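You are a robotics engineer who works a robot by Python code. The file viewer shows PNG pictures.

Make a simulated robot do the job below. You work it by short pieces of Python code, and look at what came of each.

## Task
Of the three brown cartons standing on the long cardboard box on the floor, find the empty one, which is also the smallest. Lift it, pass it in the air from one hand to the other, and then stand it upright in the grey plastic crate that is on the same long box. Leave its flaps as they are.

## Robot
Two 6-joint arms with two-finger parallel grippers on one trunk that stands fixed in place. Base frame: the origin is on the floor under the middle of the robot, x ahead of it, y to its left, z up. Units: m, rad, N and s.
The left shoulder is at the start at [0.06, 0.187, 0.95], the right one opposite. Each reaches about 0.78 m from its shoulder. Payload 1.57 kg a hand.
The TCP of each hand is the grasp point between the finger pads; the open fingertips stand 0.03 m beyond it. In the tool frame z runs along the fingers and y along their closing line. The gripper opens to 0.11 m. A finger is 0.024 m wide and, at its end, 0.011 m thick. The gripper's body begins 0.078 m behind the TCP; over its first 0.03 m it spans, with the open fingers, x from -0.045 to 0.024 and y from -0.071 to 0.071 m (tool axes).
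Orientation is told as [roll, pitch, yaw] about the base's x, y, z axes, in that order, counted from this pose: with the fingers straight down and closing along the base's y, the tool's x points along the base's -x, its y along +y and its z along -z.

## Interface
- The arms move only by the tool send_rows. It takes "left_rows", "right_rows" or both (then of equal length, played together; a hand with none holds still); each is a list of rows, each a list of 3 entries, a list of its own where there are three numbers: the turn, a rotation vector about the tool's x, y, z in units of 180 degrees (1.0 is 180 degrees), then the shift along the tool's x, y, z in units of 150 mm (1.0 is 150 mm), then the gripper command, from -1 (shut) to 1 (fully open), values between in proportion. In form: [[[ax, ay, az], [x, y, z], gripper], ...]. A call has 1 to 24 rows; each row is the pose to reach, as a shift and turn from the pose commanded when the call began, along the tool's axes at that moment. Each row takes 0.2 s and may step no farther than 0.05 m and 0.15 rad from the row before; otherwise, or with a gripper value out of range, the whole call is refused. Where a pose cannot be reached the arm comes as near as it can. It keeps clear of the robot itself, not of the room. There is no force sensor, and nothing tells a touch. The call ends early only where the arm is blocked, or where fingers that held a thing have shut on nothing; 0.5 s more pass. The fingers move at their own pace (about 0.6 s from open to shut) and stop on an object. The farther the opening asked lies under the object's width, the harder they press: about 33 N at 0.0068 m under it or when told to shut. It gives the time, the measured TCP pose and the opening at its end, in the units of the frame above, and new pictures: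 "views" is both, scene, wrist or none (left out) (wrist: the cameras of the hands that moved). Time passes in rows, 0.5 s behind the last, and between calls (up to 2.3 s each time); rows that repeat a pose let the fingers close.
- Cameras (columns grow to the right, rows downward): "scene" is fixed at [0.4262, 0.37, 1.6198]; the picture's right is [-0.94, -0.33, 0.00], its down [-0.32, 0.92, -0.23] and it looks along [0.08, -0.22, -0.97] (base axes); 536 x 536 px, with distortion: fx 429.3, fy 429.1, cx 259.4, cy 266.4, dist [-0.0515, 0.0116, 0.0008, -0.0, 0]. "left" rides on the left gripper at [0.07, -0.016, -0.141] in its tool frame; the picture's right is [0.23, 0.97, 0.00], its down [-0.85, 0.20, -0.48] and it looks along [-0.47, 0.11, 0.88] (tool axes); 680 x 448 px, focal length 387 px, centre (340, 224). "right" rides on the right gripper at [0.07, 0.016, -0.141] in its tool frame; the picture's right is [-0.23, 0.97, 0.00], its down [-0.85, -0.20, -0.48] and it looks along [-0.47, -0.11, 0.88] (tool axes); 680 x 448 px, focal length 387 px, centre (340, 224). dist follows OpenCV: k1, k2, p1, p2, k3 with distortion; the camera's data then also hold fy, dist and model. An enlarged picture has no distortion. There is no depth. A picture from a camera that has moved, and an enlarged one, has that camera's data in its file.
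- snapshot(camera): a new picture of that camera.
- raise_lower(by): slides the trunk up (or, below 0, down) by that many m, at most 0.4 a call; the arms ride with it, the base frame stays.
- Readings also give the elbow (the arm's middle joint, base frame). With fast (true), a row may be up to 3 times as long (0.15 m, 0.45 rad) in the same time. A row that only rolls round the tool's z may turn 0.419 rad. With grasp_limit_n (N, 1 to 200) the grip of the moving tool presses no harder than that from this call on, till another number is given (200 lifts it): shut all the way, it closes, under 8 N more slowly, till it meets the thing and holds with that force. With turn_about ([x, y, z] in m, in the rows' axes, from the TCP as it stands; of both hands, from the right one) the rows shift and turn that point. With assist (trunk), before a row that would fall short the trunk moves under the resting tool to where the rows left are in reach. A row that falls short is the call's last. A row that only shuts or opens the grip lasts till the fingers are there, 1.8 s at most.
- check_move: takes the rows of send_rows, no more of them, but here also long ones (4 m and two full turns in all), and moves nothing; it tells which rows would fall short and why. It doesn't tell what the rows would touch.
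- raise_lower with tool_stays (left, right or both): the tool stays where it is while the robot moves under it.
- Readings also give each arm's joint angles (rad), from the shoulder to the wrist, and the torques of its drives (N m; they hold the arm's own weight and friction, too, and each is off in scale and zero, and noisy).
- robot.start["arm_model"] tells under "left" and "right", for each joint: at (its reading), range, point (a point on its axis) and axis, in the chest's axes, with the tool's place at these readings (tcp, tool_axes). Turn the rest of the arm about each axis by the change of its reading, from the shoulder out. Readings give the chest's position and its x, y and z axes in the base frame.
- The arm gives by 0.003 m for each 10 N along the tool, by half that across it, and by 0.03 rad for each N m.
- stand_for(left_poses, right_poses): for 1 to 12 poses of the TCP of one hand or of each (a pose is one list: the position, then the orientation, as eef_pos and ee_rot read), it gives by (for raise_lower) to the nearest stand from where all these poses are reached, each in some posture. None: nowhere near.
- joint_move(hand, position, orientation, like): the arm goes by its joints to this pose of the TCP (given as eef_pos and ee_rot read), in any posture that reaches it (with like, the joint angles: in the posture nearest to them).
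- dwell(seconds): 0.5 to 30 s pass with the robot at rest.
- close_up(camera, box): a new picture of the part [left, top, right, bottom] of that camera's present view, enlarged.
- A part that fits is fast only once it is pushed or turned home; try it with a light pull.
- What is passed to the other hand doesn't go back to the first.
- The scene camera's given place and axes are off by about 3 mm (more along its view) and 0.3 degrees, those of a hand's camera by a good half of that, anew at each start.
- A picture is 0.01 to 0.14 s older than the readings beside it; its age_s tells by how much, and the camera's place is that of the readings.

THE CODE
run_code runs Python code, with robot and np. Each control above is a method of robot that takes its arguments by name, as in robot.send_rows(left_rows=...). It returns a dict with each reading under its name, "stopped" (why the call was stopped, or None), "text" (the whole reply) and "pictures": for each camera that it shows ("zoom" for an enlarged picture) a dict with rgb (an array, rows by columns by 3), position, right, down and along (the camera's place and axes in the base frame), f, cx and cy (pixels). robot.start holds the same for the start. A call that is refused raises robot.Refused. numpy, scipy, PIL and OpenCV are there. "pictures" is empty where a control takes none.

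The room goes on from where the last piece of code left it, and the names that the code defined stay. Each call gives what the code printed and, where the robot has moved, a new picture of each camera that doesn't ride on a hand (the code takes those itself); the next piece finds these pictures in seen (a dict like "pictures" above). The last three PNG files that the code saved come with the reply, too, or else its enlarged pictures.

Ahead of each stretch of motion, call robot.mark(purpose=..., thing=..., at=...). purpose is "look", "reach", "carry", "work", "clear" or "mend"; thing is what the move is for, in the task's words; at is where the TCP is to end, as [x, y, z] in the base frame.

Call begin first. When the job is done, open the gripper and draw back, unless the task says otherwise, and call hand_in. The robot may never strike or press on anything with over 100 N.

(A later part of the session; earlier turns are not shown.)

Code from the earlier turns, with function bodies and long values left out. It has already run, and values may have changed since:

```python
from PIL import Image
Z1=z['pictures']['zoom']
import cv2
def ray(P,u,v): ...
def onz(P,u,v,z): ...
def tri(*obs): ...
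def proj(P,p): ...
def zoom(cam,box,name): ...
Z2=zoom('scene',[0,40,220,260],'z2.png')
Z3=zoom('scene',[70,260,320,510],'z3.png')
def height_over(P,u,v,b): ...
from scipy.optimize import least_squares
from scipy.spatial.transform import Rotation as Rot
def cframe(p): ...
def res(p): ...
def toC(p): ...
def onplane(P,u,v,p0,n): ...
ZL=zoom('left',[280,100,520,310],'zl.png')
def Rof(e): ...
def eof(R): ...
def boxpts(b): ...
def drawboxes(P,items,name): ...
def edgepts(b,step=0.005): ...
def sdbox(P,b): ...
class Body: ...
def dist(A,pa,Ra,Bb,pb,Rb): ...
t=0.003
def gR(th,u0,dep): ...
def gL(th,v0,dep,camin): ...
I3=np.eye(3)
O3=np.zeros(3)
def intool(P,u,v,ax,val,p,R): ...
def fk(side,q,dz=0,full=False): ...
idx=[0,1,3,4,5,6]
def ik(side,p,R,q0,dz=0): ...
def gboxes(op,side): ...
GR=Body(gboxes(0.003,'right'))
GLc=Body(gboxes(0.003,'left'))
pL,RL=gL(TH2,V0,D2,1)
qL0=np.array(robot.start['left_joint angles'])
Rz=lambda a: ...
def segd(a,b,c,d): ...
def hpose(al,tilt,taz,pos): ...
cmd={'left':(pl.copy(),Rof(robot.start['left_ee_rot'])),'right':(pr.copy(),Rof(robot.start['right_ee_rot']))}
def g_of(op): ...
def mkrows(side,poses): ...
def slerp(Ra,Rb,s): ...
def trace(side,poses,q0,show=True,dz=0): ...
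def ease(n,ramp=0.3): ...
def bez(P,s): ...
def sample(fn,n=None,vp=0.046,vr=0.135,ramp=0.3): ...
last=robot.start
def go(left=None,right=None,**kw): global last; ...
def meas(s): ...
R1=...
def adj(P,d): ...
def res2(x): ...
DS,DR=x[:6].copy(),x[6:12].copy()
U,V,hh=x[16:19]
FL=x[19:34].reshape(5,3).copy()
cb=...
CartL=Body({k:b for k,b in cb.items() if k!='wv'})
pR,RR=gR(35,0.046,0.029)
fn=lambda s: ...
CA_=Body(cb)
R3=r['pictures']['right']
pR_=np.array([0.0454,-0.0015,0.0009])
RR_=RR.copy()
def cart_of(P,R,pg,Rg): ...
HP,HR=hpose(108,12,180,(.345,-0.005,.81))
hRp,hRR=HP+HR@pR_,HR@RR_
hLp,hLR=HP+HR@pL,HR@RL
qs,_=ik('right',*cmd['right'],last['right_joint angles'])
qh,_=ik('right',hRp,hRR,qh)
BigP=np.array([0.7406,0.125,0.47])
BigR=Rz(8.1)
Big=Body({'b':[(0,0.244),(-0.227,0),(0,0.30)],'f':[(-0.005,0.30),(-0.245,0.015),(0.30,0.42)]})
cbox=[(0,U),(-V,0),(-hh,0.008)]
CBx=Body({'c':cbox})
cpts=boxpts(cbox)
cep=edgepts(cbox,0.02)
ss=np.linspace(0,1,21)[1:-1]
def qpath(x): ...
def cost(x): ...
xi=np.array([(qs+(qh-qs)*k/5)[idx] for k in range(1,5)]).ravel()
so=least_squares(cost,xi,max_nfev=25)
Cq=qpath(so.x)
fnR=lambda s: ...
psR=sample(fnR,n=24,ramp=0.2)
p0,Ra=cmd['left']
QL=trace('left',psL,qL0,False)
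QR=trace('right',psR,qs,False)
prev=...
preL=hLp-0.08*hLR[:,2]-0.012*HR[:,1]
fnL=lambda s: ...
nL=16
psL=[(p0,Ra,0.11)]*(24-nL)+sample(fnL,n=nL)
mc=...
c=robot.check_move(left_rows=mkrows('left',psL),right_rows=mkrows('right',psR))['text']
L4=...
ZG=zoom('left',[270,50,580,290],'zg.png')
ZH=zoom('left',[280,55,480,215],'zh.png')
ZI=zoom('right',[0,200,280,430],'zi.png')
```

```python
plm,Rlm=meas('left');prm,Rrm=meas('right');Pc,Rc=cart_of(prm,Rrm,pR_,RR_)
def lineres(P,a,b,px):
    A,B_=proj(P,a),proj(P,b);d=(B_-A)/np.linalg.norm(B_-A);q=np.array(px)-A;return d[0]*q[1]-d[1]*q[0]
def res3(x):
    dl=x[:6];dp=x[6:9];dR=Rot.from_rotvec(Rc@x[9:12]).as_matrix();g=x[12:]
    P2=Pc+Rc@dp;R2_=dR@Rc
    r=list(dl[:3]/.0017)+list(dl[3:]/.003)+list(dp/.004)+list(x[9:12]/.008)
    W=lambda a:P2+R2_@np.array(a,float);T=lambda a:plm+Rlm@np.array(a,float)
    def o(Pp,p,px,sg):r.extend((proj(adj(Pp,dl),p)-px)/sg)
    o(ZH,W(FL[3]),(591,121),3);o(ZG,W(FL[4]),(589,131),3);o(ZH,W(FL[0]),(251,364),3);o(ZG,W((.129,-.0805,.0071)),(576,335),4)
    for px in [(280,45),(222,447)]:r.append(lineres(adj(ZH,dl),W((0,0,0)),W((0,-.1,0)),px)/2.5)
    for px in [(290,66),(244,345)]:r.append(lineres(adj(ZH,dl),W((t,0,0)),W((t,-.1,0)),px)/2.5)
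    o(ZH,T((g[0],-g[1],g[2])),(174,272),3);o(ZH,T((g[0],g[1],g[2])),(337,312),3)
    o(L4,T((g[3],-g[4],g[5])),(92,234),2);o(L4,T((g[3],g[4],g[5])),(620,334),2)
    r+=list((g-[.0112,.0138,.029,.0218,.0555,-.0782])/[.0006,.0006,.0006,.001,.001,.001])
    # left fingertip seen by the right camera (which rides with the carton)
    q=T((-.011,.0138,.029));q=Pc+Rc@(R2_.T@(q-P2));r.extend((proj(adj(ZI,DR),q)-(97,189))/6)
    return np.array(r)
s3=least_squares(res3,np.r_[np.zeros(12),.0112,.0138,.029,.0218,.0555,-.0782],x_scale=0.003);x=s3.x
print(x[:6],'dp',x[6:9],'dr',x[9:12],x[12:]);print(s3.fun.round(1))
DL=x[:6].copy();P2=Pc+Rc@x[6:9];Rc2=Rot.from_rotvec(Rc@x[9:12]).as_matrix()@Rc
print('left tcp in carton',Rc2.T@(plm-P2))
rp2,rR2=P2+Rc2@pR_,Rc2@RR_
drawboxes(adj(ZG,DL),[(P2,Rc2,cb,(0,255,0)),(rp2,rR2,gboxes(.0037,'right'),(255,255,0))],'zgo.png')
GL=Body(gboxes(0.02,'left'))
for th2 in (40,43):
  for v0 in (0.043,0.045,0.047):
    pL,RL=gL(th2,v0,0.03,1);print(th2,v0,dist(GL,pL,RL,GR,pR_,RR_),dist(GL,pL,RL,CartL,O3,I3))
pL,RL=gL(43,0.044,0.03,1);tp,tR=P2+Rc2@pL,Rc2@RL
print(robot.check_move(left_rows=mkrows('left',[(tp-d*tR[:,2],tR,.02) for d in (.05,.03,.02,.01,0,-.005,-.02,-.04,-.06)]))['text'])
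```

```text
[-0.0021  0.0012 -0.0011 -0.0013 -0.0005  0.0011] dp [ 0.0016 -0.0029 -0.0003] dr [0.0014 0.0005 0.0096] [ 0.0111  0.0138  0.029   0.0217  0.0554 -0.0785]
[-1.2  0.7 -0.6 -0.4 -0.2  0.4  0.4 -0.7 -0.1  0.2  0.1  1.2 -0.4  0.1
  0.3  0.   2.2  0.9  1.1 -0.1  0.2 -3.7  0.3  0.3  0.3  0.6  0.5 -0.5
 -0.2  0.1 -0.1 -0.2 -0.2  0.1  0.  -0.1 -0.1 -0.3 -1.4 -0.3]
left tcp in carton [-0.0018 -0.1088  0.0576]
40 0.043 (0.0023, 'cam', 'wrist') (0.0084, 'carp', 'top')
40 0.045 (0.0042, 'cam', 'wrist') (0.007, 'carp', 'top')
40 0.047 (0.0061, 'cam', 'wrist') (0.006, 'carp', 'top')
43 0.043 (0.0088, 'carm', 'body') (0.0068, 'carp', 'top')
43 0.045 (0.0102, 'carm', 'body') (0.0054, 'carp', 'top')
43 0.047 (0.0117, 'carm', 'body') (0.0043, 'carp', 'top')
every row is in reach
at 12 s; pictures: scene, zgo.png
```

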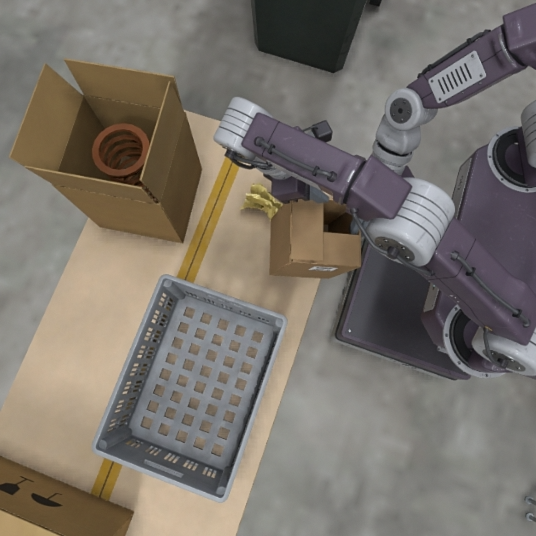

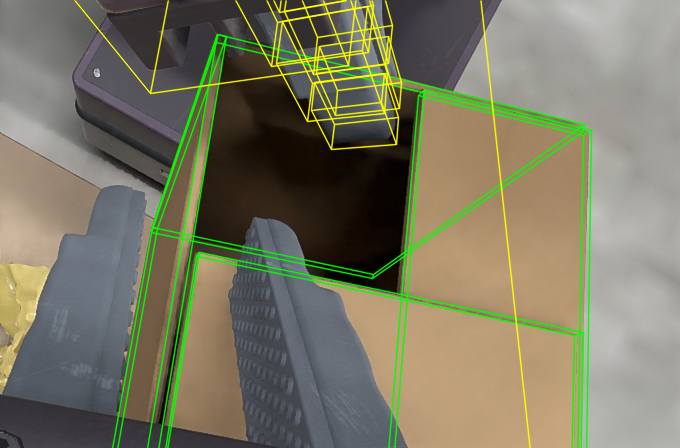

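```python
pL,RL=gL(42,0.0425,0.03,1);tp,tR=P2+Rc2@pL,Rc2@RL
errL=plm-cmd['left'][0];tg=tp-0.6*errL;p0,Ra=cmd['left']
fn=lambda s:(bez([p0,tg-0.066*tR[:,2],tg-0.05*tR[:,2],tg],s),slerp(Ra,tR,min(1,2*s)),0.026-0.006*min(1,3*s))
ps=sample(fn,n=7)
ok=True
for p,R,o in ps:
    G=Body(gboxes(o,'left'));d1=dist(G,p+.6*errL,R,CA_,P2,Rc2);d2=dist(G,p+.6*errL,R,GR,rp2,rR2);print(d1,d2);ok&=min(d1[0],d2[0])>0.005
if ok:
    robot.mark(purpose='reach',thing='the empty brown carton, held by the other hand',at=tp.round(4).tolist())
    r=go(left=ps,views='wrist');L5=r['pictures']['left'];R5=robot.snapshot(camera='right')['pictures']['right']
    Image.fromarray(L5['rgb']).save('l5.png');Image.fromarray(R5['rgb']).save('r5.png')
    ZJ=robot.close_up(camera='left',box=[250,90,480,300])['pictures']['zoom']
    drawboxes(adj(ZJ,DL),[(P2,Rc2,{'w':[(0,t),(-V,0),(0,0)]},(0,255,0))],'zjo.png')
    print('left tcp in carton',Rc2.T@(meas('left')[0]-P2))
```

```text
(0.0181, 'tipp', 'top') (0.0201, 'tipm', 'body')
(0.0115, 'tipp', 'top') (0.0145, 'tipm', 'body')
(0.0091, 'tipp', 'top') (0.0107, 'finm', 'body')
(0.0084, 'tipp', 'wv') (0.0095, 'finm', 'body')
(0.0085, 'tipp', 'wv') (0.0076, 'carm', 'body')
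(0.0083, 'carp', 'top') (0.0076, 'carm', 'body')
(0.0077, 'carp', 'top') (0.0074, 'cam', 'wrist')
left err [-0.      0.0008  0.0013] [-0.0014  0.002  -0.0027]
time_s: 14.2
left_eef_pos: [0.3851, 0.0139, 0.8215]
left_ee_rot: [-0.08, 0.537, 0.273]
left_opening: 0.0202
left_joint angles: [-0.274, 0.764, 0.0, 1.353, 0.342, 1.459, 0.456]
left_joint torques: [-0.16, -15.0, 0.47, -4.71, 0.43, 0.66, -0.04]
left_elbow: [0.2725, 0.1276, 1.1332]
right_eef_pos: [0.33, 0.0393, 0.8094]
right_ee_rot: [-0.231, -0.532, 2.01]
right_opening: 0.0037
right_joint angles: [-0.337, 0.328, 0.0, 2.253, 1.052, 0.634, -2.505]
right_joint torques: [0.3, -8.59, 0.25, -4.31, 0.44, 0.29, -0.11]
right_elbow: [0.1775, -0.1467, 1.2089]
left joints allow a turn about the tool's z of: [3.316, -2.443]
trunk travel left (down, up): [-0.478, 0.512]
chest position: [0.0015, -0.0005, 0.9484]
chest axes: [[1.0, 0.0, -0.0014], [0.0, 1.0, 0.0], [0.0014, 0.0, 1.0]]
left tcp in carton [ 0.0018 -0.0444  0.0016]
at 14 s; pictures: scene, l5.png, r5.png, zjo.png
```

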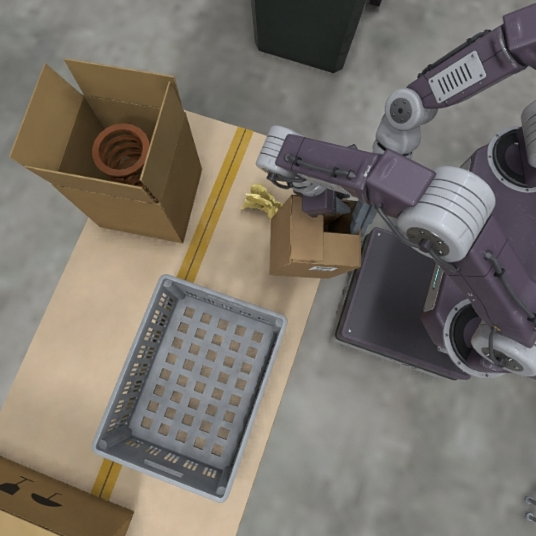

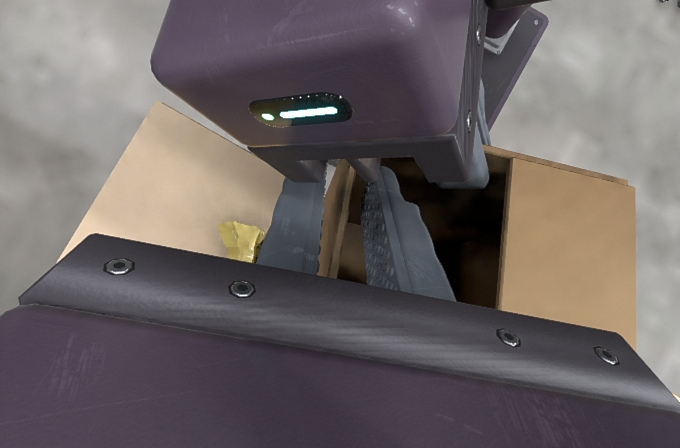

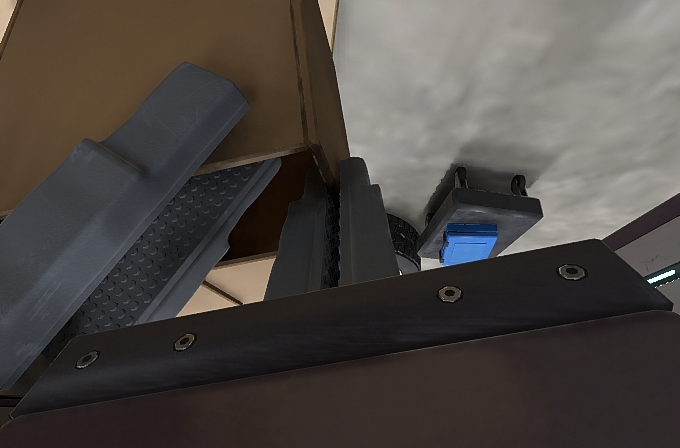

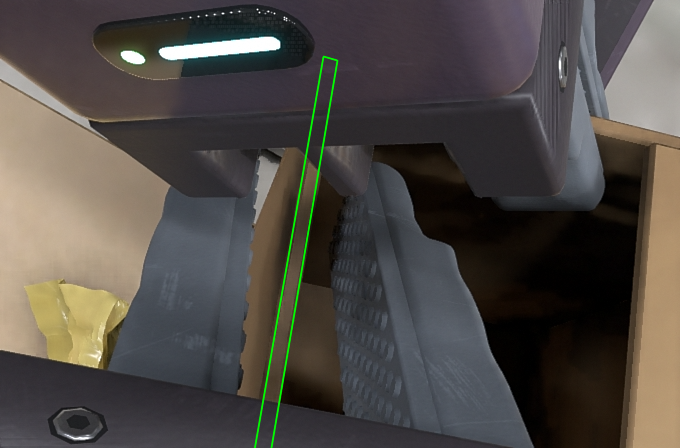

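```python
p0,Ra=cmd['right'];zt=Ra[:,2];Yc=Rc2[:,1]
pend=p0-0.10*zt+0.01*Yc+np.array([0.0,-0.12,0.0]);Rend=Rz(-12)@Ra
sm=lambda s,a,b:(lambda u:u*u*(3-2*u))(np.clip((s-a)/(b-a),0,1))
fn=lambda s:(bez([p0,p0-0.06*zt,p0-0.10*zt+0.012*Yc,pend],s),slerp(Ra,Rend,sm(s,.45,1)),0.016+0.094*sm(s,.6,1))
psW=sample(fn,n=8)
plm,Rlm=meas('left');off=rp2-p0
mn=9
for s in np.linspace(0,1,15):
    p,R,o=fn(s);G=Body(gboxes(o,'right'));d1=dist(G,p+off,R,CA_,P2,Rc2);d2=dist(G,p+off,R,GLc,plm,Rlm);print(round(s,2),d1,d2);mn=min(mn,d1[0],d2[0])
Q=trace('right',psW,last['right_joint angles'])
c=robot.check_move(right_rows=mkrows('right',psW))['text'];print(c)
robot.mark(purpose='reach',thing='the empty brown carton, held by the other hand',at=tp.round(4).tolist())
r=go(left=[(*cmd['left'],0.0)],views='wrist')
Image.fromarray(r['pictures']['left']['rgb']).save('l6.png');Image.fromarray(robot.snapshot(camera='right')['pictures']['right']['rgb']).save('r6.png')
```

```text
0.0 (0.0062, 'tipp', 'wu') (0.0093, 'body', 'carm')
0.07 (0.0062, 'tipm', 'wu') (0.01, 'finm', 'finp')
0.14 (0.0056, 'tipm', 'wu') (0.0104, 'finm', 'finp')
0.21 (0.0046, 'tipm', 'wu') (0.0111, 'body', 'cam')
0.29 (0.0078, 'tipm', 'wu') (0.0102, 'body', 'cam')
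0.36 (0.0151, 'tipm', 'wu') (0.013, 'body', 'cam')
0.43 (0.0223, 'tipm', 'wu') (0.017, 'body', 'cam')
0.5 (0.0289, 'tipm', 'wu') (0.0223, 'body', 'cam')
0.57 (0.0374, 'tipm', 'wu') (0.0298, 'body', 'cam')
0.64 (0.0483, 'tipm', 'wu') (0.0395, 'body', 'cam')
0.71 (0.0602, 'tipm', 'wu') (0.0505, 'tipm', 'finm')
0.79 (0.073, 'tipm', 'wv') (0.0535, 'tipm', 'carm')
0.86 (0.0887, 'tipm', 'wv') (0.0587, 'tipm', 'body')
0.93 (0.1077, 'tipm', 'wv') (0.0643, 'tipm', 'body')
1.0 (0.1285, 'tipm', 'wv') (0.0824, 'tipm', 'body')
[0.332 0.035 0.814] [-0.31  0.32  0.    2.24  1.02  0.65 -2.49] 0.0
[0.332 0.02  0.835] [-0.26  0.25  0.    2.24  0.93  0.72 -2.42] 0.0
[ 0.329 -0.005  0.86 ] [-0.18  0.16  0.    2.24  0.83  0.82 -2.37] 0.0
[ 0.326 -0.037  0.877] [-0.07  0.09  0.    2.26  0.77  0.89 -2.36] 0.0
[ 0.324 -0.072  0.885] [ 0.07  0.02  0.    2.29  0.74  0.94 -2.37] 0.0
[ 0.323 -0.107  0.889] [ 0.21  0.    0.    2.3   0.71  0.99 -2.41] 0.0
[ 0.323 -0.132  0.89 ] [ 0.31  0.02  0.    2.28  0.68  1.03 -2.46] 0.0
[ 0.324 -0.139  0.89 ] [ 0.34  0.02  0.    2.27  0.67  1.05 -2.48] 0.0
every row is in reach
left err [-0.0001  0.0007  0.0014] [-0.0005  0.0023 -0.0032]
time_s: 14.7
left_eef_pos: [0.385, 0.0138, 0.8216]
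left_ee_rot: [-0.079, 0.537, 0.273]
left_opening: 0.0037
left_joint angles: [-0.274, 0.766, 0.0, 1.351, 0.34, 1.461, 0.457]
left_joint torques: [-0.27, -14.8, 0.28, -5.27, 0.73, 0.63, 0.04]
left_elbow: [0.2725, 0.1276, 1.1332]
right_eef_pos: [0.3301, 0.0389, 0.8093]
right_ee_rot: [-0.231, -0.53, 2.008]
right_opening: 0.0037
right_joint angles: [-0.337, 0.328, 0.0, 2.251, 1.047, 0.634, -2.503]
right_joint torques: [0.0, -8.9, 0.2, -4.2, 0.66, 0.51, -0.09]
right_elbow: [0.1775, -0.1467, 1.2089]
left joints allow a turn about the tool's z of: [3.316, -2.443]
trunk travel left (down, up): [-0.478, 0.512]
chest position: [0.0016, -0.0005, 0.9484]
chest axes: [[1.0, 0.0, -0.0014], [0.0, 1.0, 0.0], [0.0014, 0.0, 1.0]]
at 15 s; pictures: scene, l6.png, r6.png
```

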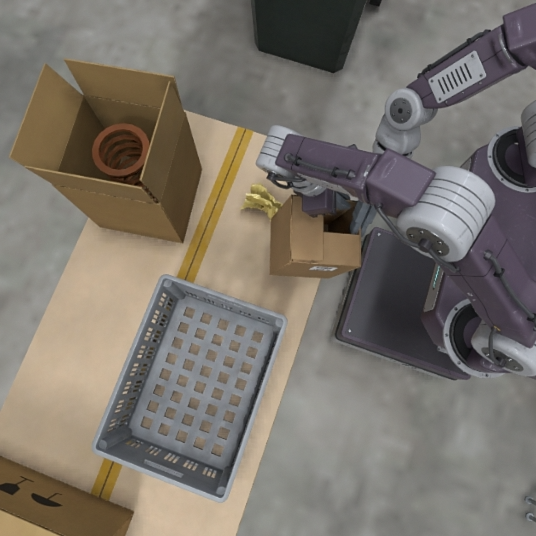

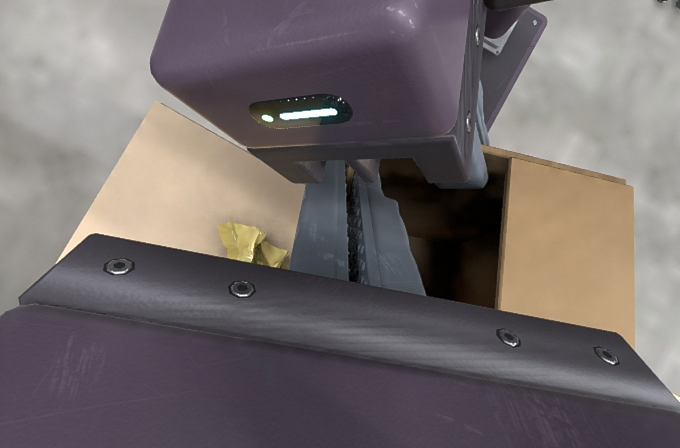

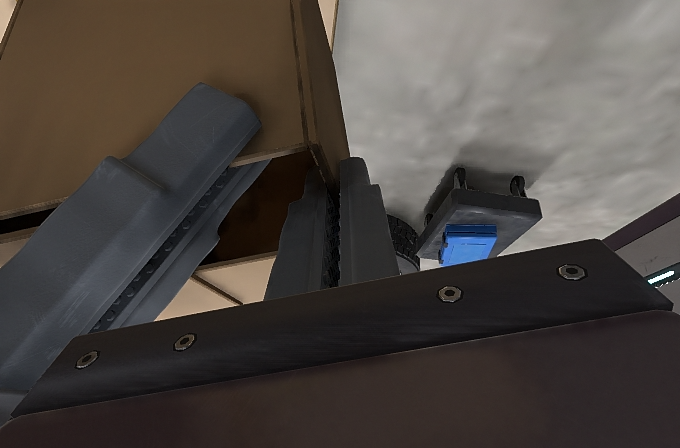

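```python
robot.mark(purpose='clear',thing='the empty brown carton, passed to the left hand',at=pend.round(4).tolist())
r=go(right=[(*cmd['right'],0.016)]+psW,views='wrist')
R7=r['pictures']['right'];L7=robot.snapshot(camera='left')['pictures']['left']
Image.fromarray(R7['rgb']).save('r7.png');Image.fromarray(L7['rgb']).save('l7.png')
ZK=zoom('scene',[250,170,380,300],'zk.png')
```

```text
right err [0.0006 0.0013 0.0023] [ 0.0005 -0.0037  0.0034]
time_s: 18.0
left_eef_pos: [0.3853, 0.0135, 0.8212]
left_ee_rot: [-0.082, 0.541, 0.274]
left_opening: 0.0037
left_joint angles: [-0.272, 0.768, 0.0, 1.349, 0.344, 1.461, 0.452]
left_joint torques: [0.21, -15.65, 0.29, -5.26, 0.46, 0.98, 0.06]
left_elbow: [0.2751, 0.1299, 1.1329]
right_eef_pos: [0.3241, -0.1378, 0.8924]
right_ee_rot: [-0.236, -0.533, 1.807]
right_opening: 0.1094
right_joint angles: [0.33, 0.014, 0.0, 2.271, 0.675, 1.049, -2.477]
right_joint torques: [0.21, -5.33, 0.1, -4.04, 0.5, 0.23, -0.01]
right_elbow: [0.0959, -0.1972, 1.2379]
right joints allow a turn about the tool's z of: [5.411, -0.524]
trunk travel left (down, up): [-0.478, 0.512]
chest position: [0.0009, -0.0013, 0.9496]
chest axes: [[1.0, 0.0, -0.0012], [0.0, 1.0, 0.0005], [0.0012, -0.0005, 1.0]]
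at 18 s; pictures: scene, r7.png, l7.png, zk.png
```

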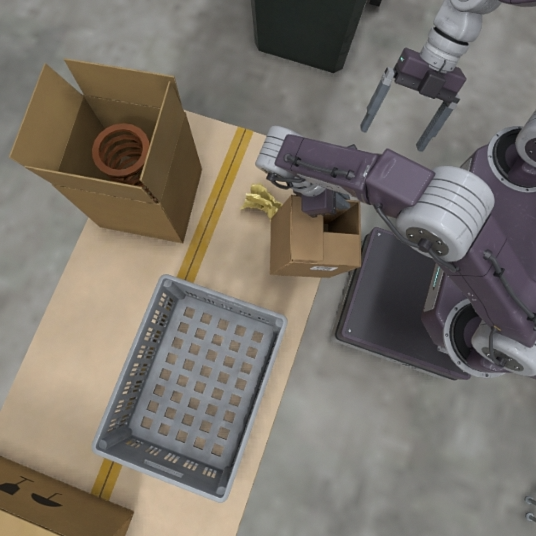

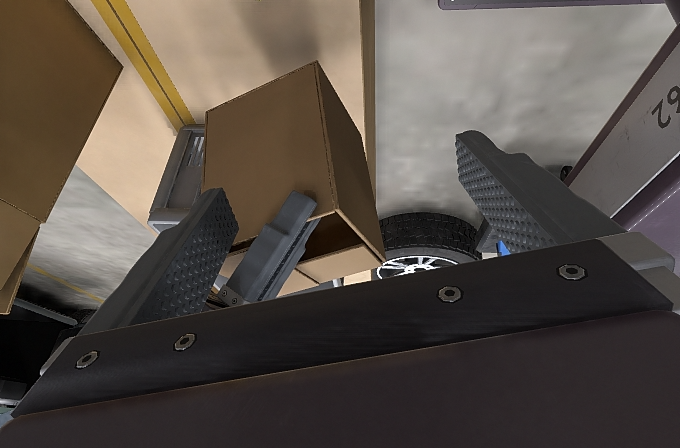

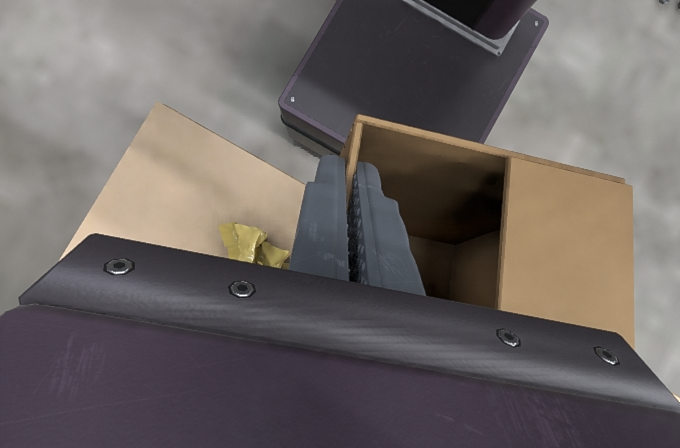

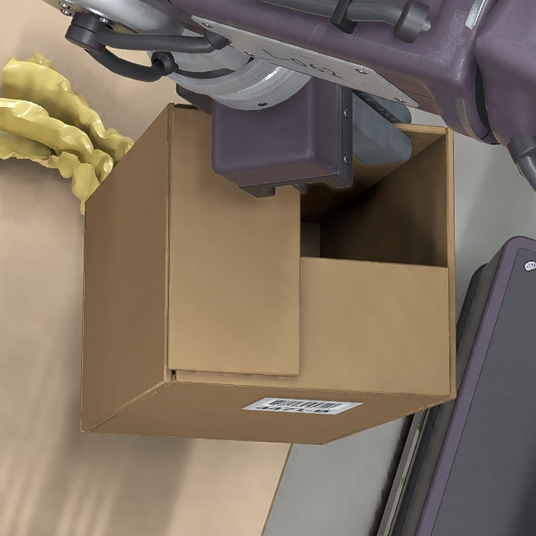

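```python
ZM=zoom('right',[110,40,410,290],'zm.png')
print('big corner',tri((adj(Z2,DS),449,494),(adj(R7,DR),122.5,68)),tri((adj(Z2,DS),492,322),(adj(R1,DR),371,22)),tri((adj(Z1,DS),147,468),(adj(R3,DR),368,24)))
plm,Rlm=meas('left')
def res4(x):
    P=P2+x[:3];R=Rot.from_rotvec(x[3:6]).as_matrix()@Rc2;h_=x[6];ds=DS+x[7:13];dr=DR+x[13:19];dl=DL+x[19:25]
    W=lambda a:P+R@np.array(a,float);r=list(x[7:10]/.002)+list(x[10:13]/.003)+list(x[13:16]/.002)+list(x[16:19]/.004)+list(x[19:22]/.0007)+list(x[22:25]/.002)
    def o(Pp,d,p,px,sg):r.extend((proj(adj(Pp,d),p)-px)/sg)
    for px,a in [((453,126),(0,0,0)),((456,399),(U,0,0)),((164,382),(U,-V,0)),((168,103),(0,-V,0)),((80,431),(U,-V,-h_)),((85,203),(0,-V,-h_)),((322,444),(U,0,-h_))]:o(ZK,ds,W(a),px,1.5)
    for px,a in [((317,60),(0,0,-h_)),((206,111),(0,-V,-h_)),((338,208),(0,0,0)),((362,138),(U,0,-h_)),((386,260),(U,0,0))]:o(R7,dr,W(a),px,1.2)
    for px,a in [((358,114),(0,0,0)),((626,179),(U,0,0)),((511,158),FL[3]),((632,186),FL[4])]:o(L7,dl,W(a),px,1.5)
    return np.array(r)
s4=least_squares(res4,np.r_[np.zeros(6),hh,np.zeros(18)],x_scale=.003);x=s4.x;print(x,s4.fun.round(1))
P3=P2+x[:3];Rc3=Rot.from_rotvec(x[3:6]).as_matrix()@Rc2
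pL_,RL_=Rc3.T@(plm-P3),Rc3.T@Rlm;print('grip',pL_,np.degrees(Rot.from_matrix(RL_@RL.T).as_rotvec()))
# crate floor: warp both start pictures onto planes
def warp(P,z,xr=(0.42,0.62),yr=(0.28,0.48),n=330):
    X,Y=np.meshgrid(np.linspace(*xr,n),np.linspace(*yr,n));Q=np.stack([X,Y,np.full_like(X,z)],-1)-P['position']
    zz=Q@P['along'];return cv2.remap(P['rgb'],(P['f']*(Q@P['right'])/zz+P['cx']).astype('f4'),(P['f']*(Q@P['down'])/zz+P['cy']).astype('f4'),cv2.INTER_CUBIC)
a=warp(adj(Z3,DS),0.478,n=500);b=warp(adj(ZL,DL),0.478,n=500)
Image.fromarray(np.hstack([a,b,(a//2+b//2)])).save('w.png')
```

```text
big corner (array([0.7373, 0.1259, 0.4743]), [0.0011, 0.0011]) (array([ 0.7713, -0.0982,  0.4712]), [0.0002, 0.0002]) (array([ 0.7702, -0.0993,  0.4703]), [0.0004, 0.0004])
[-0.0009 -0.0013 -0.0013 -0.0077  0.0022 -0.0018  0.1819  0.001  -0.0004
  0.0025  0.0003  0.0012  0.0005 -0.0012  0.0013  0.0008 -0.0009 -0.0021
 -0.0009  0.0001 -0.0001 -0.0002  0.0001  0.0004 -0.0002] [ 0.5 -0.2  1.3  0.1  0.4  0.2 -0.6  0.6  0.4 -0.2 -0.5 -0.2  0.1 -0.1
 -0.3  0.1  0.2 -0.1 -1.7  0.5 -1.5 -0.5  1.2  0.1  1.  -0.4  0.9  1.1
  0.8 -1.4 -0.4  0.5 -0.2  0.6  0.7  0.2  0.1  0.2 -0.9 -1.6 -0.3  0.6
 -0.2  0.5  0.2 -0.  -0.4 -0.7  0.4  0.1]
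grip [ 0.0022 -0.0459  0.0025] [ 0.1087 -0.2613  0.0201]
at 18 s; pictures: zm.png, w.png
```

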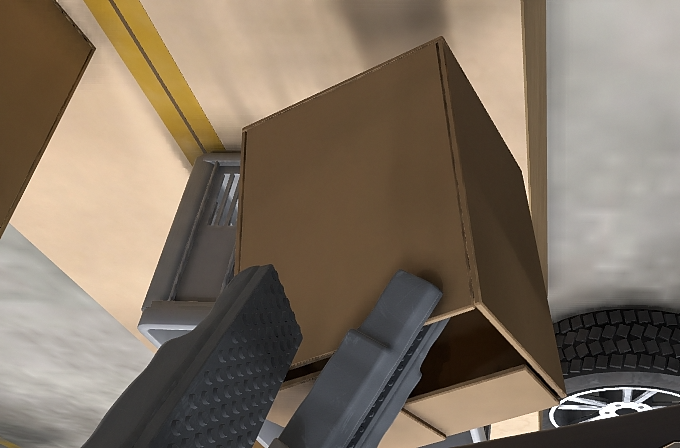

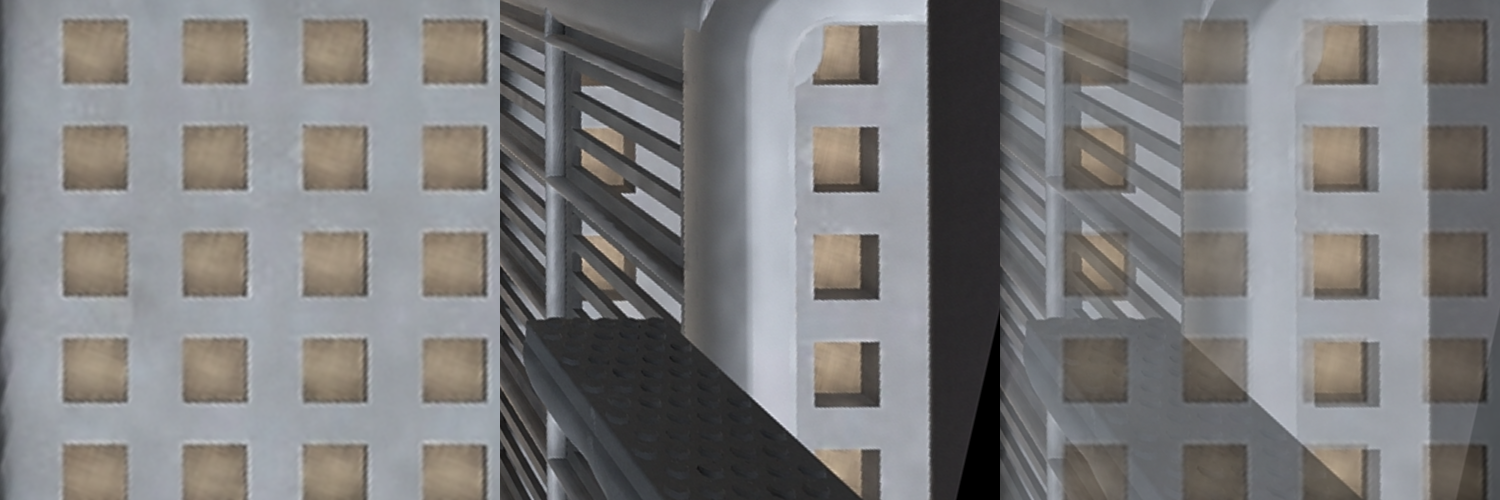

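```python
hh=0.1815;cbox=[(0,U),(-V,0),(-hh,0.008)];CBx=Body({'c':cbox});cpts=boxpts(cbox)
print([onz(adj(Z3,DS),*p,0.695)[:2] for p in [(200,27),(470,115),(335,520),(46,408)]])
print('rim far corner',tri((adj(Z3,DS),203,33),(adj(ZM,DR),139,327)))
Crate=Body({'n':[(.398,.425),(.245,.65),(.47,.70)],'f':[(.672,.70),(.245,.65),(.47,.70)],'r':[(.398,.70),(.245,.277),(.47,.70)],'l':[(.398,.70),(.62,.65),(.47,.70)]})
FZ=0.485;Rp=Rz(0);Pp=np.array([0.548-U/2,0.445+V/2,FZ+hh])
plc,Rlc=Pp+Rp@pL_,Rp@RL_;print(plc,eof(Rlc))
p0,Ra=cmd['left'];e=plc+[0,0,0.06]
ctrl=[p0,p0+[0.0,0.03,0.11],np.array([0.42,0.17,0.96]),np.array([0.47,0.40,0.93]),np.array([plc[0],plc[1]+0.0,0.98]),np.array([plc[0],plc[1],0.86]),e]
def rs(s):
    u=min(1,s/0.8);return 0.5*(u*u*(3-2*u))+0.5*(1-(1-u)**2)
fn=lambda s:(bez(ctrl,s),slerp(Ra,Rlc,rs(s)),0.0)
ps=sample(fn,n=24,ramp=0.17)
Q=trace('left',ps,last['left_joint angles'],False);prev=cmd['left'];GRw=Body(gboxes(.11,'right'));prm,Rrm=meas('right')
for a,q in zip(ps,Q):
    Pc,Rc=cart_of(a[0],a[1],pL_,RL_)
    print(a[0].round(3),'st %.3f %.3f'%(np.linalg.norm(a[0]-prev[0]),Rot.from_matrix(a[1].T@prev[1]).magnitude()),'tilt %.0f yaw %.0f'%(np.degrees(np.arccos(min(1,Rc[2,2]))),np.degrees(np.arctan2(Rc[1,0],Rc[0,0]))),q.round(2),'crate',dist(CBx,Pc,Rc,Crate,O3,I3),dist(GLc,a[0],a[1],Crate,O3,I3)[0],'big',dist(CBx,Pc,Rc,Big,BigP,BigR)[0],dist(GLc,a[0],a[1],Big,BigP,BigR)[0],'R',dist(GLc,a[0],a[1],GRw,prm,Rrm)[0]);prev=a
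print(robot.check_move(left_rows=mkrows('left',ps))['text'])
```

```text
[array([0.6983, 0.2536]), array([0.4017, 0.2467]), array([0.4002, 0.6462]), array([0.6945, 0.6473])]
rim far corner (array([0.6935, 0.2583, 0.689 ]), [0.0012, 0.0012])
[0.4832 0.4699 0.669 ] [ 0.0061  0.7349 -1.5663]
[0.385 0.014 0.824] st 0.004 0.014 tilt 12 yaw 107 [-0.28  0.77  0.    1.33  0.33  1.48  0.45] crate (0.0771, 'c', 'r') 0.2338 big 0.2369 0.226 R 0.0831
[0.385 0.018 0.835] st 0.012 0.043 tilt 12 yaw 105 [-0.28  0.77  0.    1.29  0.31  1.53  0.44] crate (0.0763, 'c', 'r') 0.241 big 0.2362 0.2307 R 0.0877
[0.387 0.028 0.853] st 0.021 0.083 tilt 11 yaw 100 [-0.28  0.77  0.    1.22  0.27  1.63  0.39] crate (0.0737, 'c', 'r') 0.2409 big 0.2346 0.2386 R 0.0998
[0.39  0.044 0.873] st 0.026 0.112 tilt 11 yaw 94 [-0.28  0.78  0.    1.12  0.21  1.75  0.32] crate (0.0686, 'c', 'r') 0.2373 big 0.2275 0.2389 R 0.1188
[0.394 0.064 0.889] st 0.026 0.118 tilt 10 yaw 87 [-0.27  0.8   0.    1.03  0.14  1.86  0.21] crate (0.0548, 'c', 'n') 0.2312 big 0.2139 0.2371 R 0.1379
[0.399 0.087 0.902] st 0.027 0.118 tilt 10 yaw 80 [-0.25  0.81  0.    0.95  0.06  1.94  0.09] crate (0.031, 'c', 'n') 0.224 big 0.1993 0.2347 R 0.1559
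[0.404 0.112 0.913] st 0.028 0.118 tilt 9 yaw 74 [-0.24  0.82  0.    0.9  -0.03  2.   -0.05] crate (0.023, 'c', 'n') 0.2167 big 0.1867 0.2327 R 0.1746
[0.41  0.139 0.921] st 0.029 0.118 tilt 8 yaw 67 [-0.21  0.81  0.    0.9  -0.12  2.01 -0.2 ] crate (0.0323, 'c', 'r') 0.2103 big 0.177 0.2312 R 0.1952
[0.417 0.168 0.927] st 0.030 0.118 tilt 8 yaw 60 [-0.19  0.8   0.    0.9  -0.22  2.01 -0.36] crate (0.0395, 'c', 'r') 0.2057 big 0.1705 0.2304 R 0.2175
[0.424 0.197 0.932] st 0.031 0.118 tilt 7 yaw 54 [-0.16  0.8   0.    0.89 -0.31  1.99 -0.52] crate (0.0446, 'c', 'r') 0.2036 big 0.1674 0.2305 R 0.2416
[0.431 0.228 0.936] st 0.031 0.118 tilt 6 yaw 47 [-0.13  0.77  0.    0.94 -0.4   1.94 -0.66] crate (0.0479, 'c', 'r') 0.2046 big 0.1677 0.2316 R 0.2675
[0.437 0.259 0.938] st 0.032 0.118 tilt 5 yaw 40 [-0.1   0.74  0.    0.99 -0.47  1.86 -0.8 ] crate (0.0505, 'c', 'n') 0.2064 big 0.1713 0.2339 R 0.2866
[0.445 0.29  0.939] st 0.032 0.118 tilt 4 yaw 33 [-0.06  0.7   0.    1.06 -0.54  1.76 -0.92] crate (0.0519, 'c', 'n') 0.2074 big 0.1778 0.2376 R 0.3026
[0.452 0.321 0.938] st 0.032 0.118 tilt 3 yaw 27 [-0.01  0.67  0.    1.14 -0.6   1.65 -1.04] crate (0.053, 'c', 'n') 0.2071 big 0.1869 0.2429 R 0.3194
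[0.458 0.353 0.935] st 0.033 0.118 tilt 3 yaw 20 [ 0.04  0.64  0.    1.21 -0.66  1.53 -1.14] crate (0.0537, 'c', 'n') 0.2049 big 0.1986 0.2497 R 0.332
[0.465 0.385 0.929] st 0.033 0.118 tilt 2 yaw 13 [ 0.1   0.61  0.    1.29 -0.72  1.39 -1.24] crate (0.0484, 'c', 'r') 0.1997 big 0.2125 0.2578 R 0.3447
[0.472 0.417 0.916] st 0.036 0.118 tilt 1 yaw 7 [ 0.16  0.6   0.    1.37 -0.77  1.23 -1.32] crate (0.0519, 'c', 'n') 0.1883 big 0.2289 0.2664 R 0.36
[0.478 0.446 0.889] st 0.040 0.094 tilt 0 yaw 1 [ 0.22  0.63  0.    1.44 -0.84  1.07 -1.35] crate (0.0507, 'c', 'n') 0.164 big 0.2458 0.2699 R 0.3704
[0.482 0.462 0.852] st 0.040 0.021 tilt 0 yaw -0 [ 0.26  0.7   0.    1.48 -0.9   0.97 -1.29] crate (0.0543, 'c', 'n') 0.1299 big 0.2567 0.2609 R 0.3678
[0.483 0.468 0.813] st 0.040 0.000 tilt 0 yaw -0 [ 0.27  0.78  0.    1.5  -0.96  0.9  -1.2 ] crate (0.0555, 'c', 'n') 0.0941 big 0.2615 0.2467 R 0.3597
[0.483 0.47  0.775] st 0.038 0.000 tilt 0 yaw -0 [ 0.27  0.86  0.    1.5  -1.03  0.85 -1.1 ] crate (0.0559, 'c', 'n') 0.0639 big 0.263 0.234 R 0.3521
[0.483 0.47  0.748] st 0.028 0.000 tilt 0 yaw -0 [ 0.27  0.93  0.    1.5  -1.08  0.82 -1.03] crate (0.0559, 'c', 'n') 0.0489 big 0.2637 0.2277 R 0.348
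[0.483 0.47  0.734] st 0.014 0.000 tilt 0 yaw -0 [ 0.27  0.96  0.    1.49 -1.1   0.81 -1.  ] crate (0.0559, 'c', 'n') 0.0459 big 0.265 0.2257 R 0.3466
[0.483 0.47  0.729] st 0.005 0.000 tilt 0 yaw -0 [ 0.27  0.97  0.    1.49 -1.11  0.81 -0.99] crate (0.0559, 'c', 'n') 0.0454 big 0.2656 0.2253 R 0.3462
every row is in reach
at 18 s; pictures: scene
```

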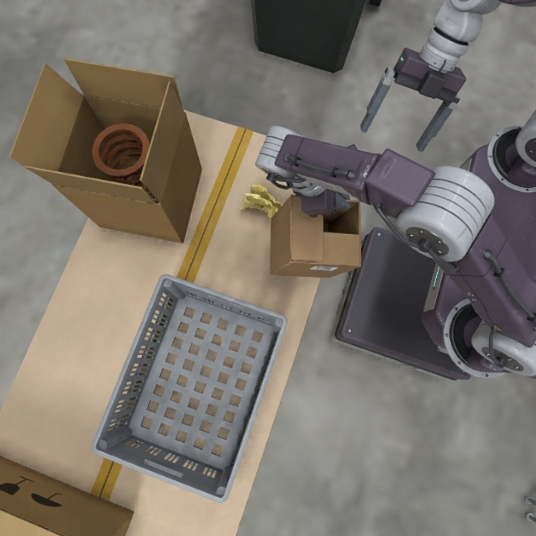

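```python
Pp=np.array([0.558-U/2,0.445+V/2,FZ+hh]);plc,Rlc=Pp+Rp@pL_,Rp@RL_;e=plc+[0,0,0.03]
ctrl=[p0,p0+[0.0,0.015,0.125],np.array([0.42,0.16,0.955]),np.array([0.48,0.40,0.91]),np.array([plc[0],plc[1],0.98]),np.array([plc[0],plc[1],0.86]),e]
def fn(s):
    b=np.sin(np.pi*min(1,s/0.62))**1.5 if s<0.62 else 0
    return bez(ctrl,s),slerp(Ra,Rlc,rs(s))@RL_.T@Rot.from_rotvec([-np.radians(7)*b,0,0]).as_matrix()@RL_,0.0
ps=sample(fn,n=24,ramp=0.17)
Q=trace('left',ps,last['left_joint angles'],False);prev=cmd['left'];D=[];ST=[]
for a in ps:
    Pc,Rc=cart_of(a[0],a[1],pL_,RL_);D.append(min(dist(CBx,Pc,Rc,Crate,O3,I3)[0],dist(GLc,a[0],a[1],Crate,O3,I3)[0]))
    ST.append((np.linalg.norm(a[0]-prev[0]),Rot.from_matrix(a[1].T@prev[1]).magnitude()));prev=a
print(np.round(D,3),np.max(ST,0),Q[:,5].round(2),dist(GLc,plc,Rlc,Crate,O3,I3))
c=robot.check_move(left_rows=mkrows('left',ps))['text'];print(c)
if c.startswith('every') and min(D)>0.022 and Q[:,5].max()<1.95:
    robot.mark(purpose='carry',thing='the empty brown carton, into the grey plastic crate',at=plc.round(4).tolist())
    r=go(left=ps,views='wrist');L8=r['pictures']['left'];Image.fromarray(L8['rgb']).save('l8.png')
    R8=robot.snapshot(camera='right')['pictures']['right'];Image.fromarray(R8['rgb']).save('r8.png')
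    ZN=zoom('scene',[70,260,320,510],'zn.png')
```

```text
[0.078 0.078 0.077 0.075 0.06  0.04  0.029 0.034 0.039 0.042 0.044 0.044
 0.048 0.05  0.047 0.041 0.052 0.05  0.048 0.047 0.047 0.047 0.047 0.042] [0.0417 0.1224] [1.48 1.53 1.63 1.72 1.8  1.85 1.87 1.88 1.87 1.85 1.81 1.75 1.68 1.59
 1.48 1.34 1.17 1.03 0.95 0.89 0.84 0.82 0.8  0.8 ] (0.0152, 'body', 'n')
every row is in reach
left err [ 0.0008 -0.0015  0.0011] [0.0061 0.0046 0.0025]
time_s: 23.5
left_eef_pos: [0.494, 0.4684, 0.7001]
left_ee_rot: [0.0, 0.741, -1.568]
left_opening: 0.0037
left_joint angles: [0.267, 1.07, 0.0, 1.408, -1.122, 0.806, -0.962]
left_joint torques: [0.27, -18.45, 0.11, -5.42, -0.48, 0.79, 0.03]
left_elbow: [0.3165, 0.258, 1.0572]
right_eef_pos: [0.3253, -0.1386, 0.8914]
right_ee_rot: [-0.236, -0.533, 1.807]
right_opening: 0.1094
right_joint angles: [0.33, 0.016, 0.0, 2.271, 0.677, 1.047, -2.477]
right_joint torques: [0.46, -4.63, 0.06, -4.41, 0.47, 0.27, -0.05]
right_elbow: [0.0966, -0.2003, 1.2341]
left joints allow a turn about the tool's z of: [1.92, -3.84]
trunk travel left (down, up): [-0.478, 0.512]
chest position: [0.0015, -0.0009, 0.9502]
chest axes: [[1.0, 0.0, -0.0014], [0.0, 1.0, -0.0005], [0.0014, 0.0005, 1.0]]
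at 24 s; pictures: scene, l8.png, r8.png, zn.png
```

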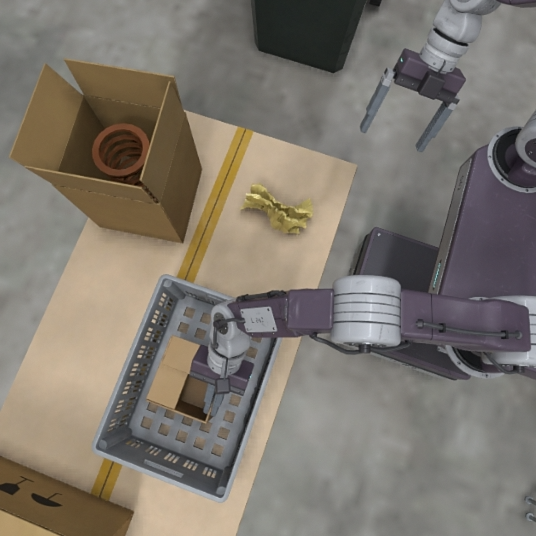

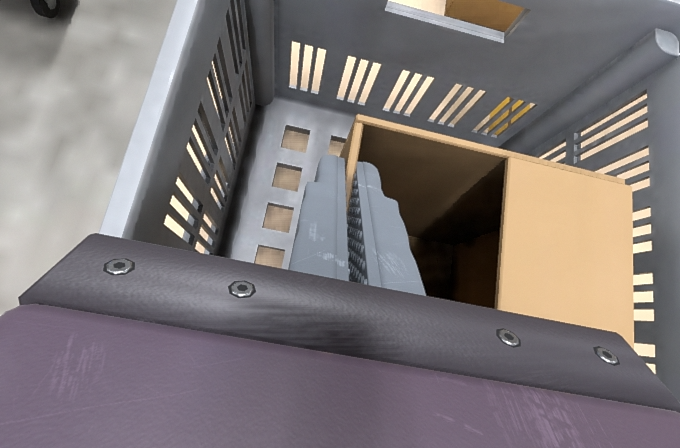

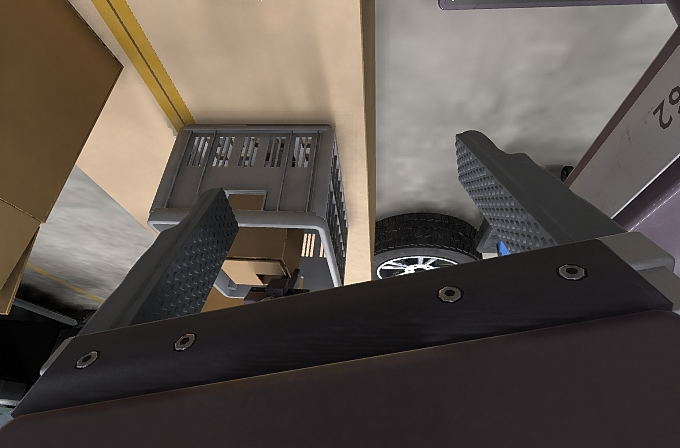

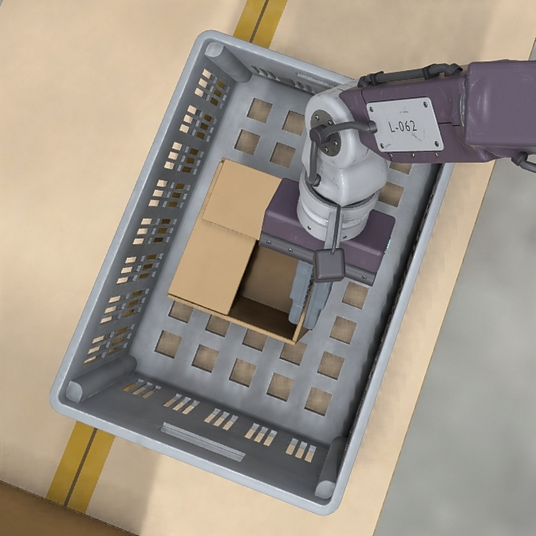

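```python
ZO=zoom('left',[200,110,380,280],'zo.png')
xr,yr=(0.42,0.62),(0.42,0.62)
ims=[]
for z_ in (0.485,):
    a=warp(adj(Z3,DS),z_,xr,yr,n=800)[:,:260];b=warp(adj(ZO,DL),z_,xr,yr,n=800)[:,:260];ims+=[a,b,a//2+b//2]
Image.fromarray(np.hstack(ims)).save('w.png')
for im in (a,b):
    pr_=(im[:,125:165,2].astype(float)-0.6*im[:,125:165,0]).mean(1);d=np.gradient(cv2.GaussianBlur(pr_[:,None],(1,0),0,sigmaY=1.5)[:,0])
    from scipy.signal import find_peaks
    print('dn',0.42+find_peaks(-d,height=2.0,distance=40)[0]*0.2/799,'up',0.42+find_peaks(d,height=2.0,distance=40)[0]*0.2/799)
print(ZO['position'])
```

```text
dn [0.4573 0.4996 0.5419 0.5842] up [0.4408 0.4831 0.5254 0.5674 0.6097]
dn [0.4988 0.5412 0.5835 0.6035] up [0.4513 0.4823 0.5246 0.5667 0.609 ]
[0.475  0.4254 0.851 ]
at 24 s; pictures: zo.png, w.png
```

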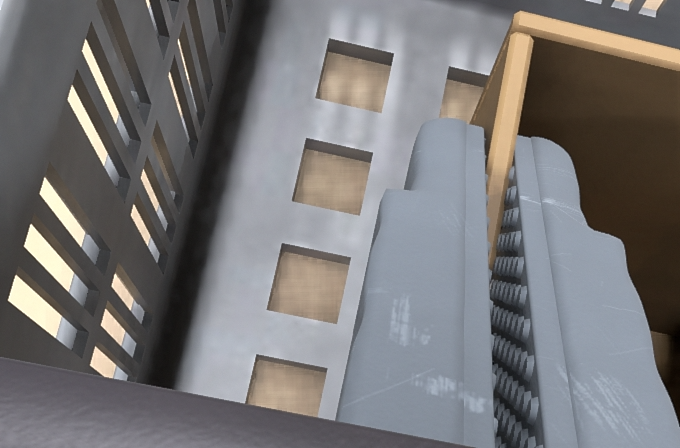

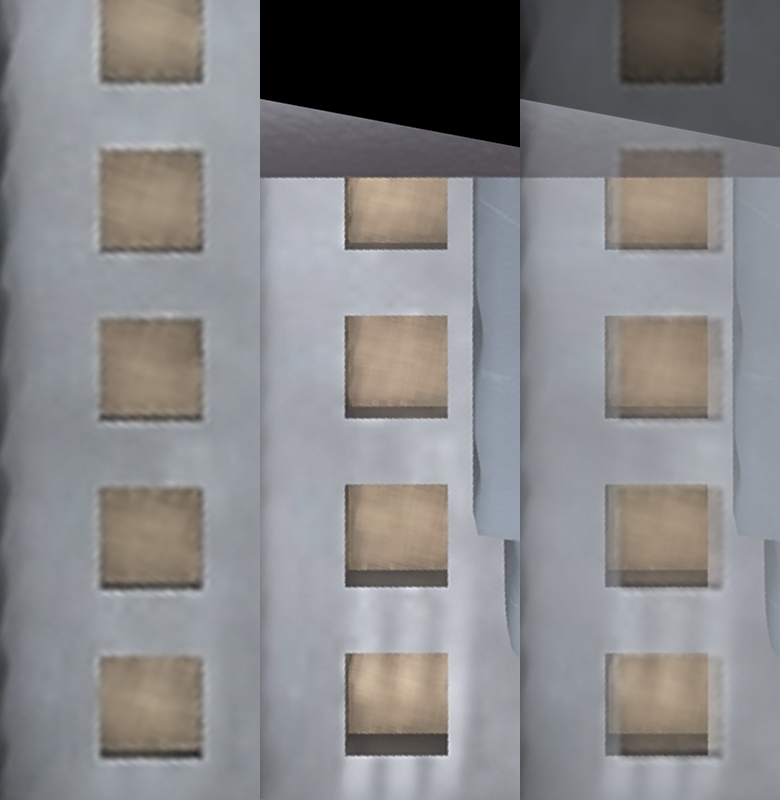

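```python
p0,Ra=cmd['left'];e=p0+[0,0,-0.0325];Re=Rot.from_rotvec([-0.004,-0.003,0]).as_matrix()@Ra
ps=[(p0+(e-p0)*s,slerp(Ra,Re,s),0.0) for s in (0.25,0.6,0.87,1.0)]
robot.mark(purpose='carry',thing='the empty brown carton, onto the floor of the grey plastic crate',at=e.round(4).tolist())
r=go(left=ps,views='wrist');L9=r['pictures']['left'];Image.fromarray(L9['rgb']).save('l9.png')
ZP=zoom('left',[200,110,380,280],'zp.png')
Pc,Rc=cart_of(*meas('left'),pL_,RL_);print((cpts@Rc.T+Pc)[::2,2])
Image.fromarray(L9['rgb']//2+L8['rgb']//2).save('l89.png')
```

```text
left err [-0.0014 -0.0008  0.0034] [ 0.0021 -0.0021 -0.0023]
time_s: 24.7
left_eef_pos: [0.4918, 0.4691, 0.6699]
left_ee_rot: [0.013, 0.733, -1.564]
left_opening: 0.0037
left_joint angles: [0.272, 1.145, 0.0, 1.384, -1.168, 0.773, -0.895]
left_joint torques: [0.61, -16.06, 0.48, -4.25, -0.04, 0.33, -0.1]
left_elbow: [0.3248, 0.2587, 1.0383]
right_eef_pos: [0.3249, -0.139, 0.8915]
right_ee_rot: [-0.236, -0.533, 1.807]
right_opening: 0.1094
right_joint angles: [0.33, 0.016, 0.0, 2.271, 0.677, 1.047, -2.477]
right_joint torques: [0.38, -4.53, 0.14, -4.51, 0.49, 0.21, -0.07]
right_elbow: [0.0966, -0.2003, 1.2341]
left joints allow a turn about the tool's z of: [2.094, -3.84]
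trunk travel left (down, up): [-0.478, 0.512]
chest position: [0.0011, -0.0013, 0.9503]
chest axes: [[1.0, 0.0, -0.0009], [0.0, 1.0, -0.0001], [0.0009, 0.0001, 1.0]]
[0.486  0.4858 0.4867 0.4864]
at 25 s; pictures: scene, l9.png, zp.png, l89.png
```

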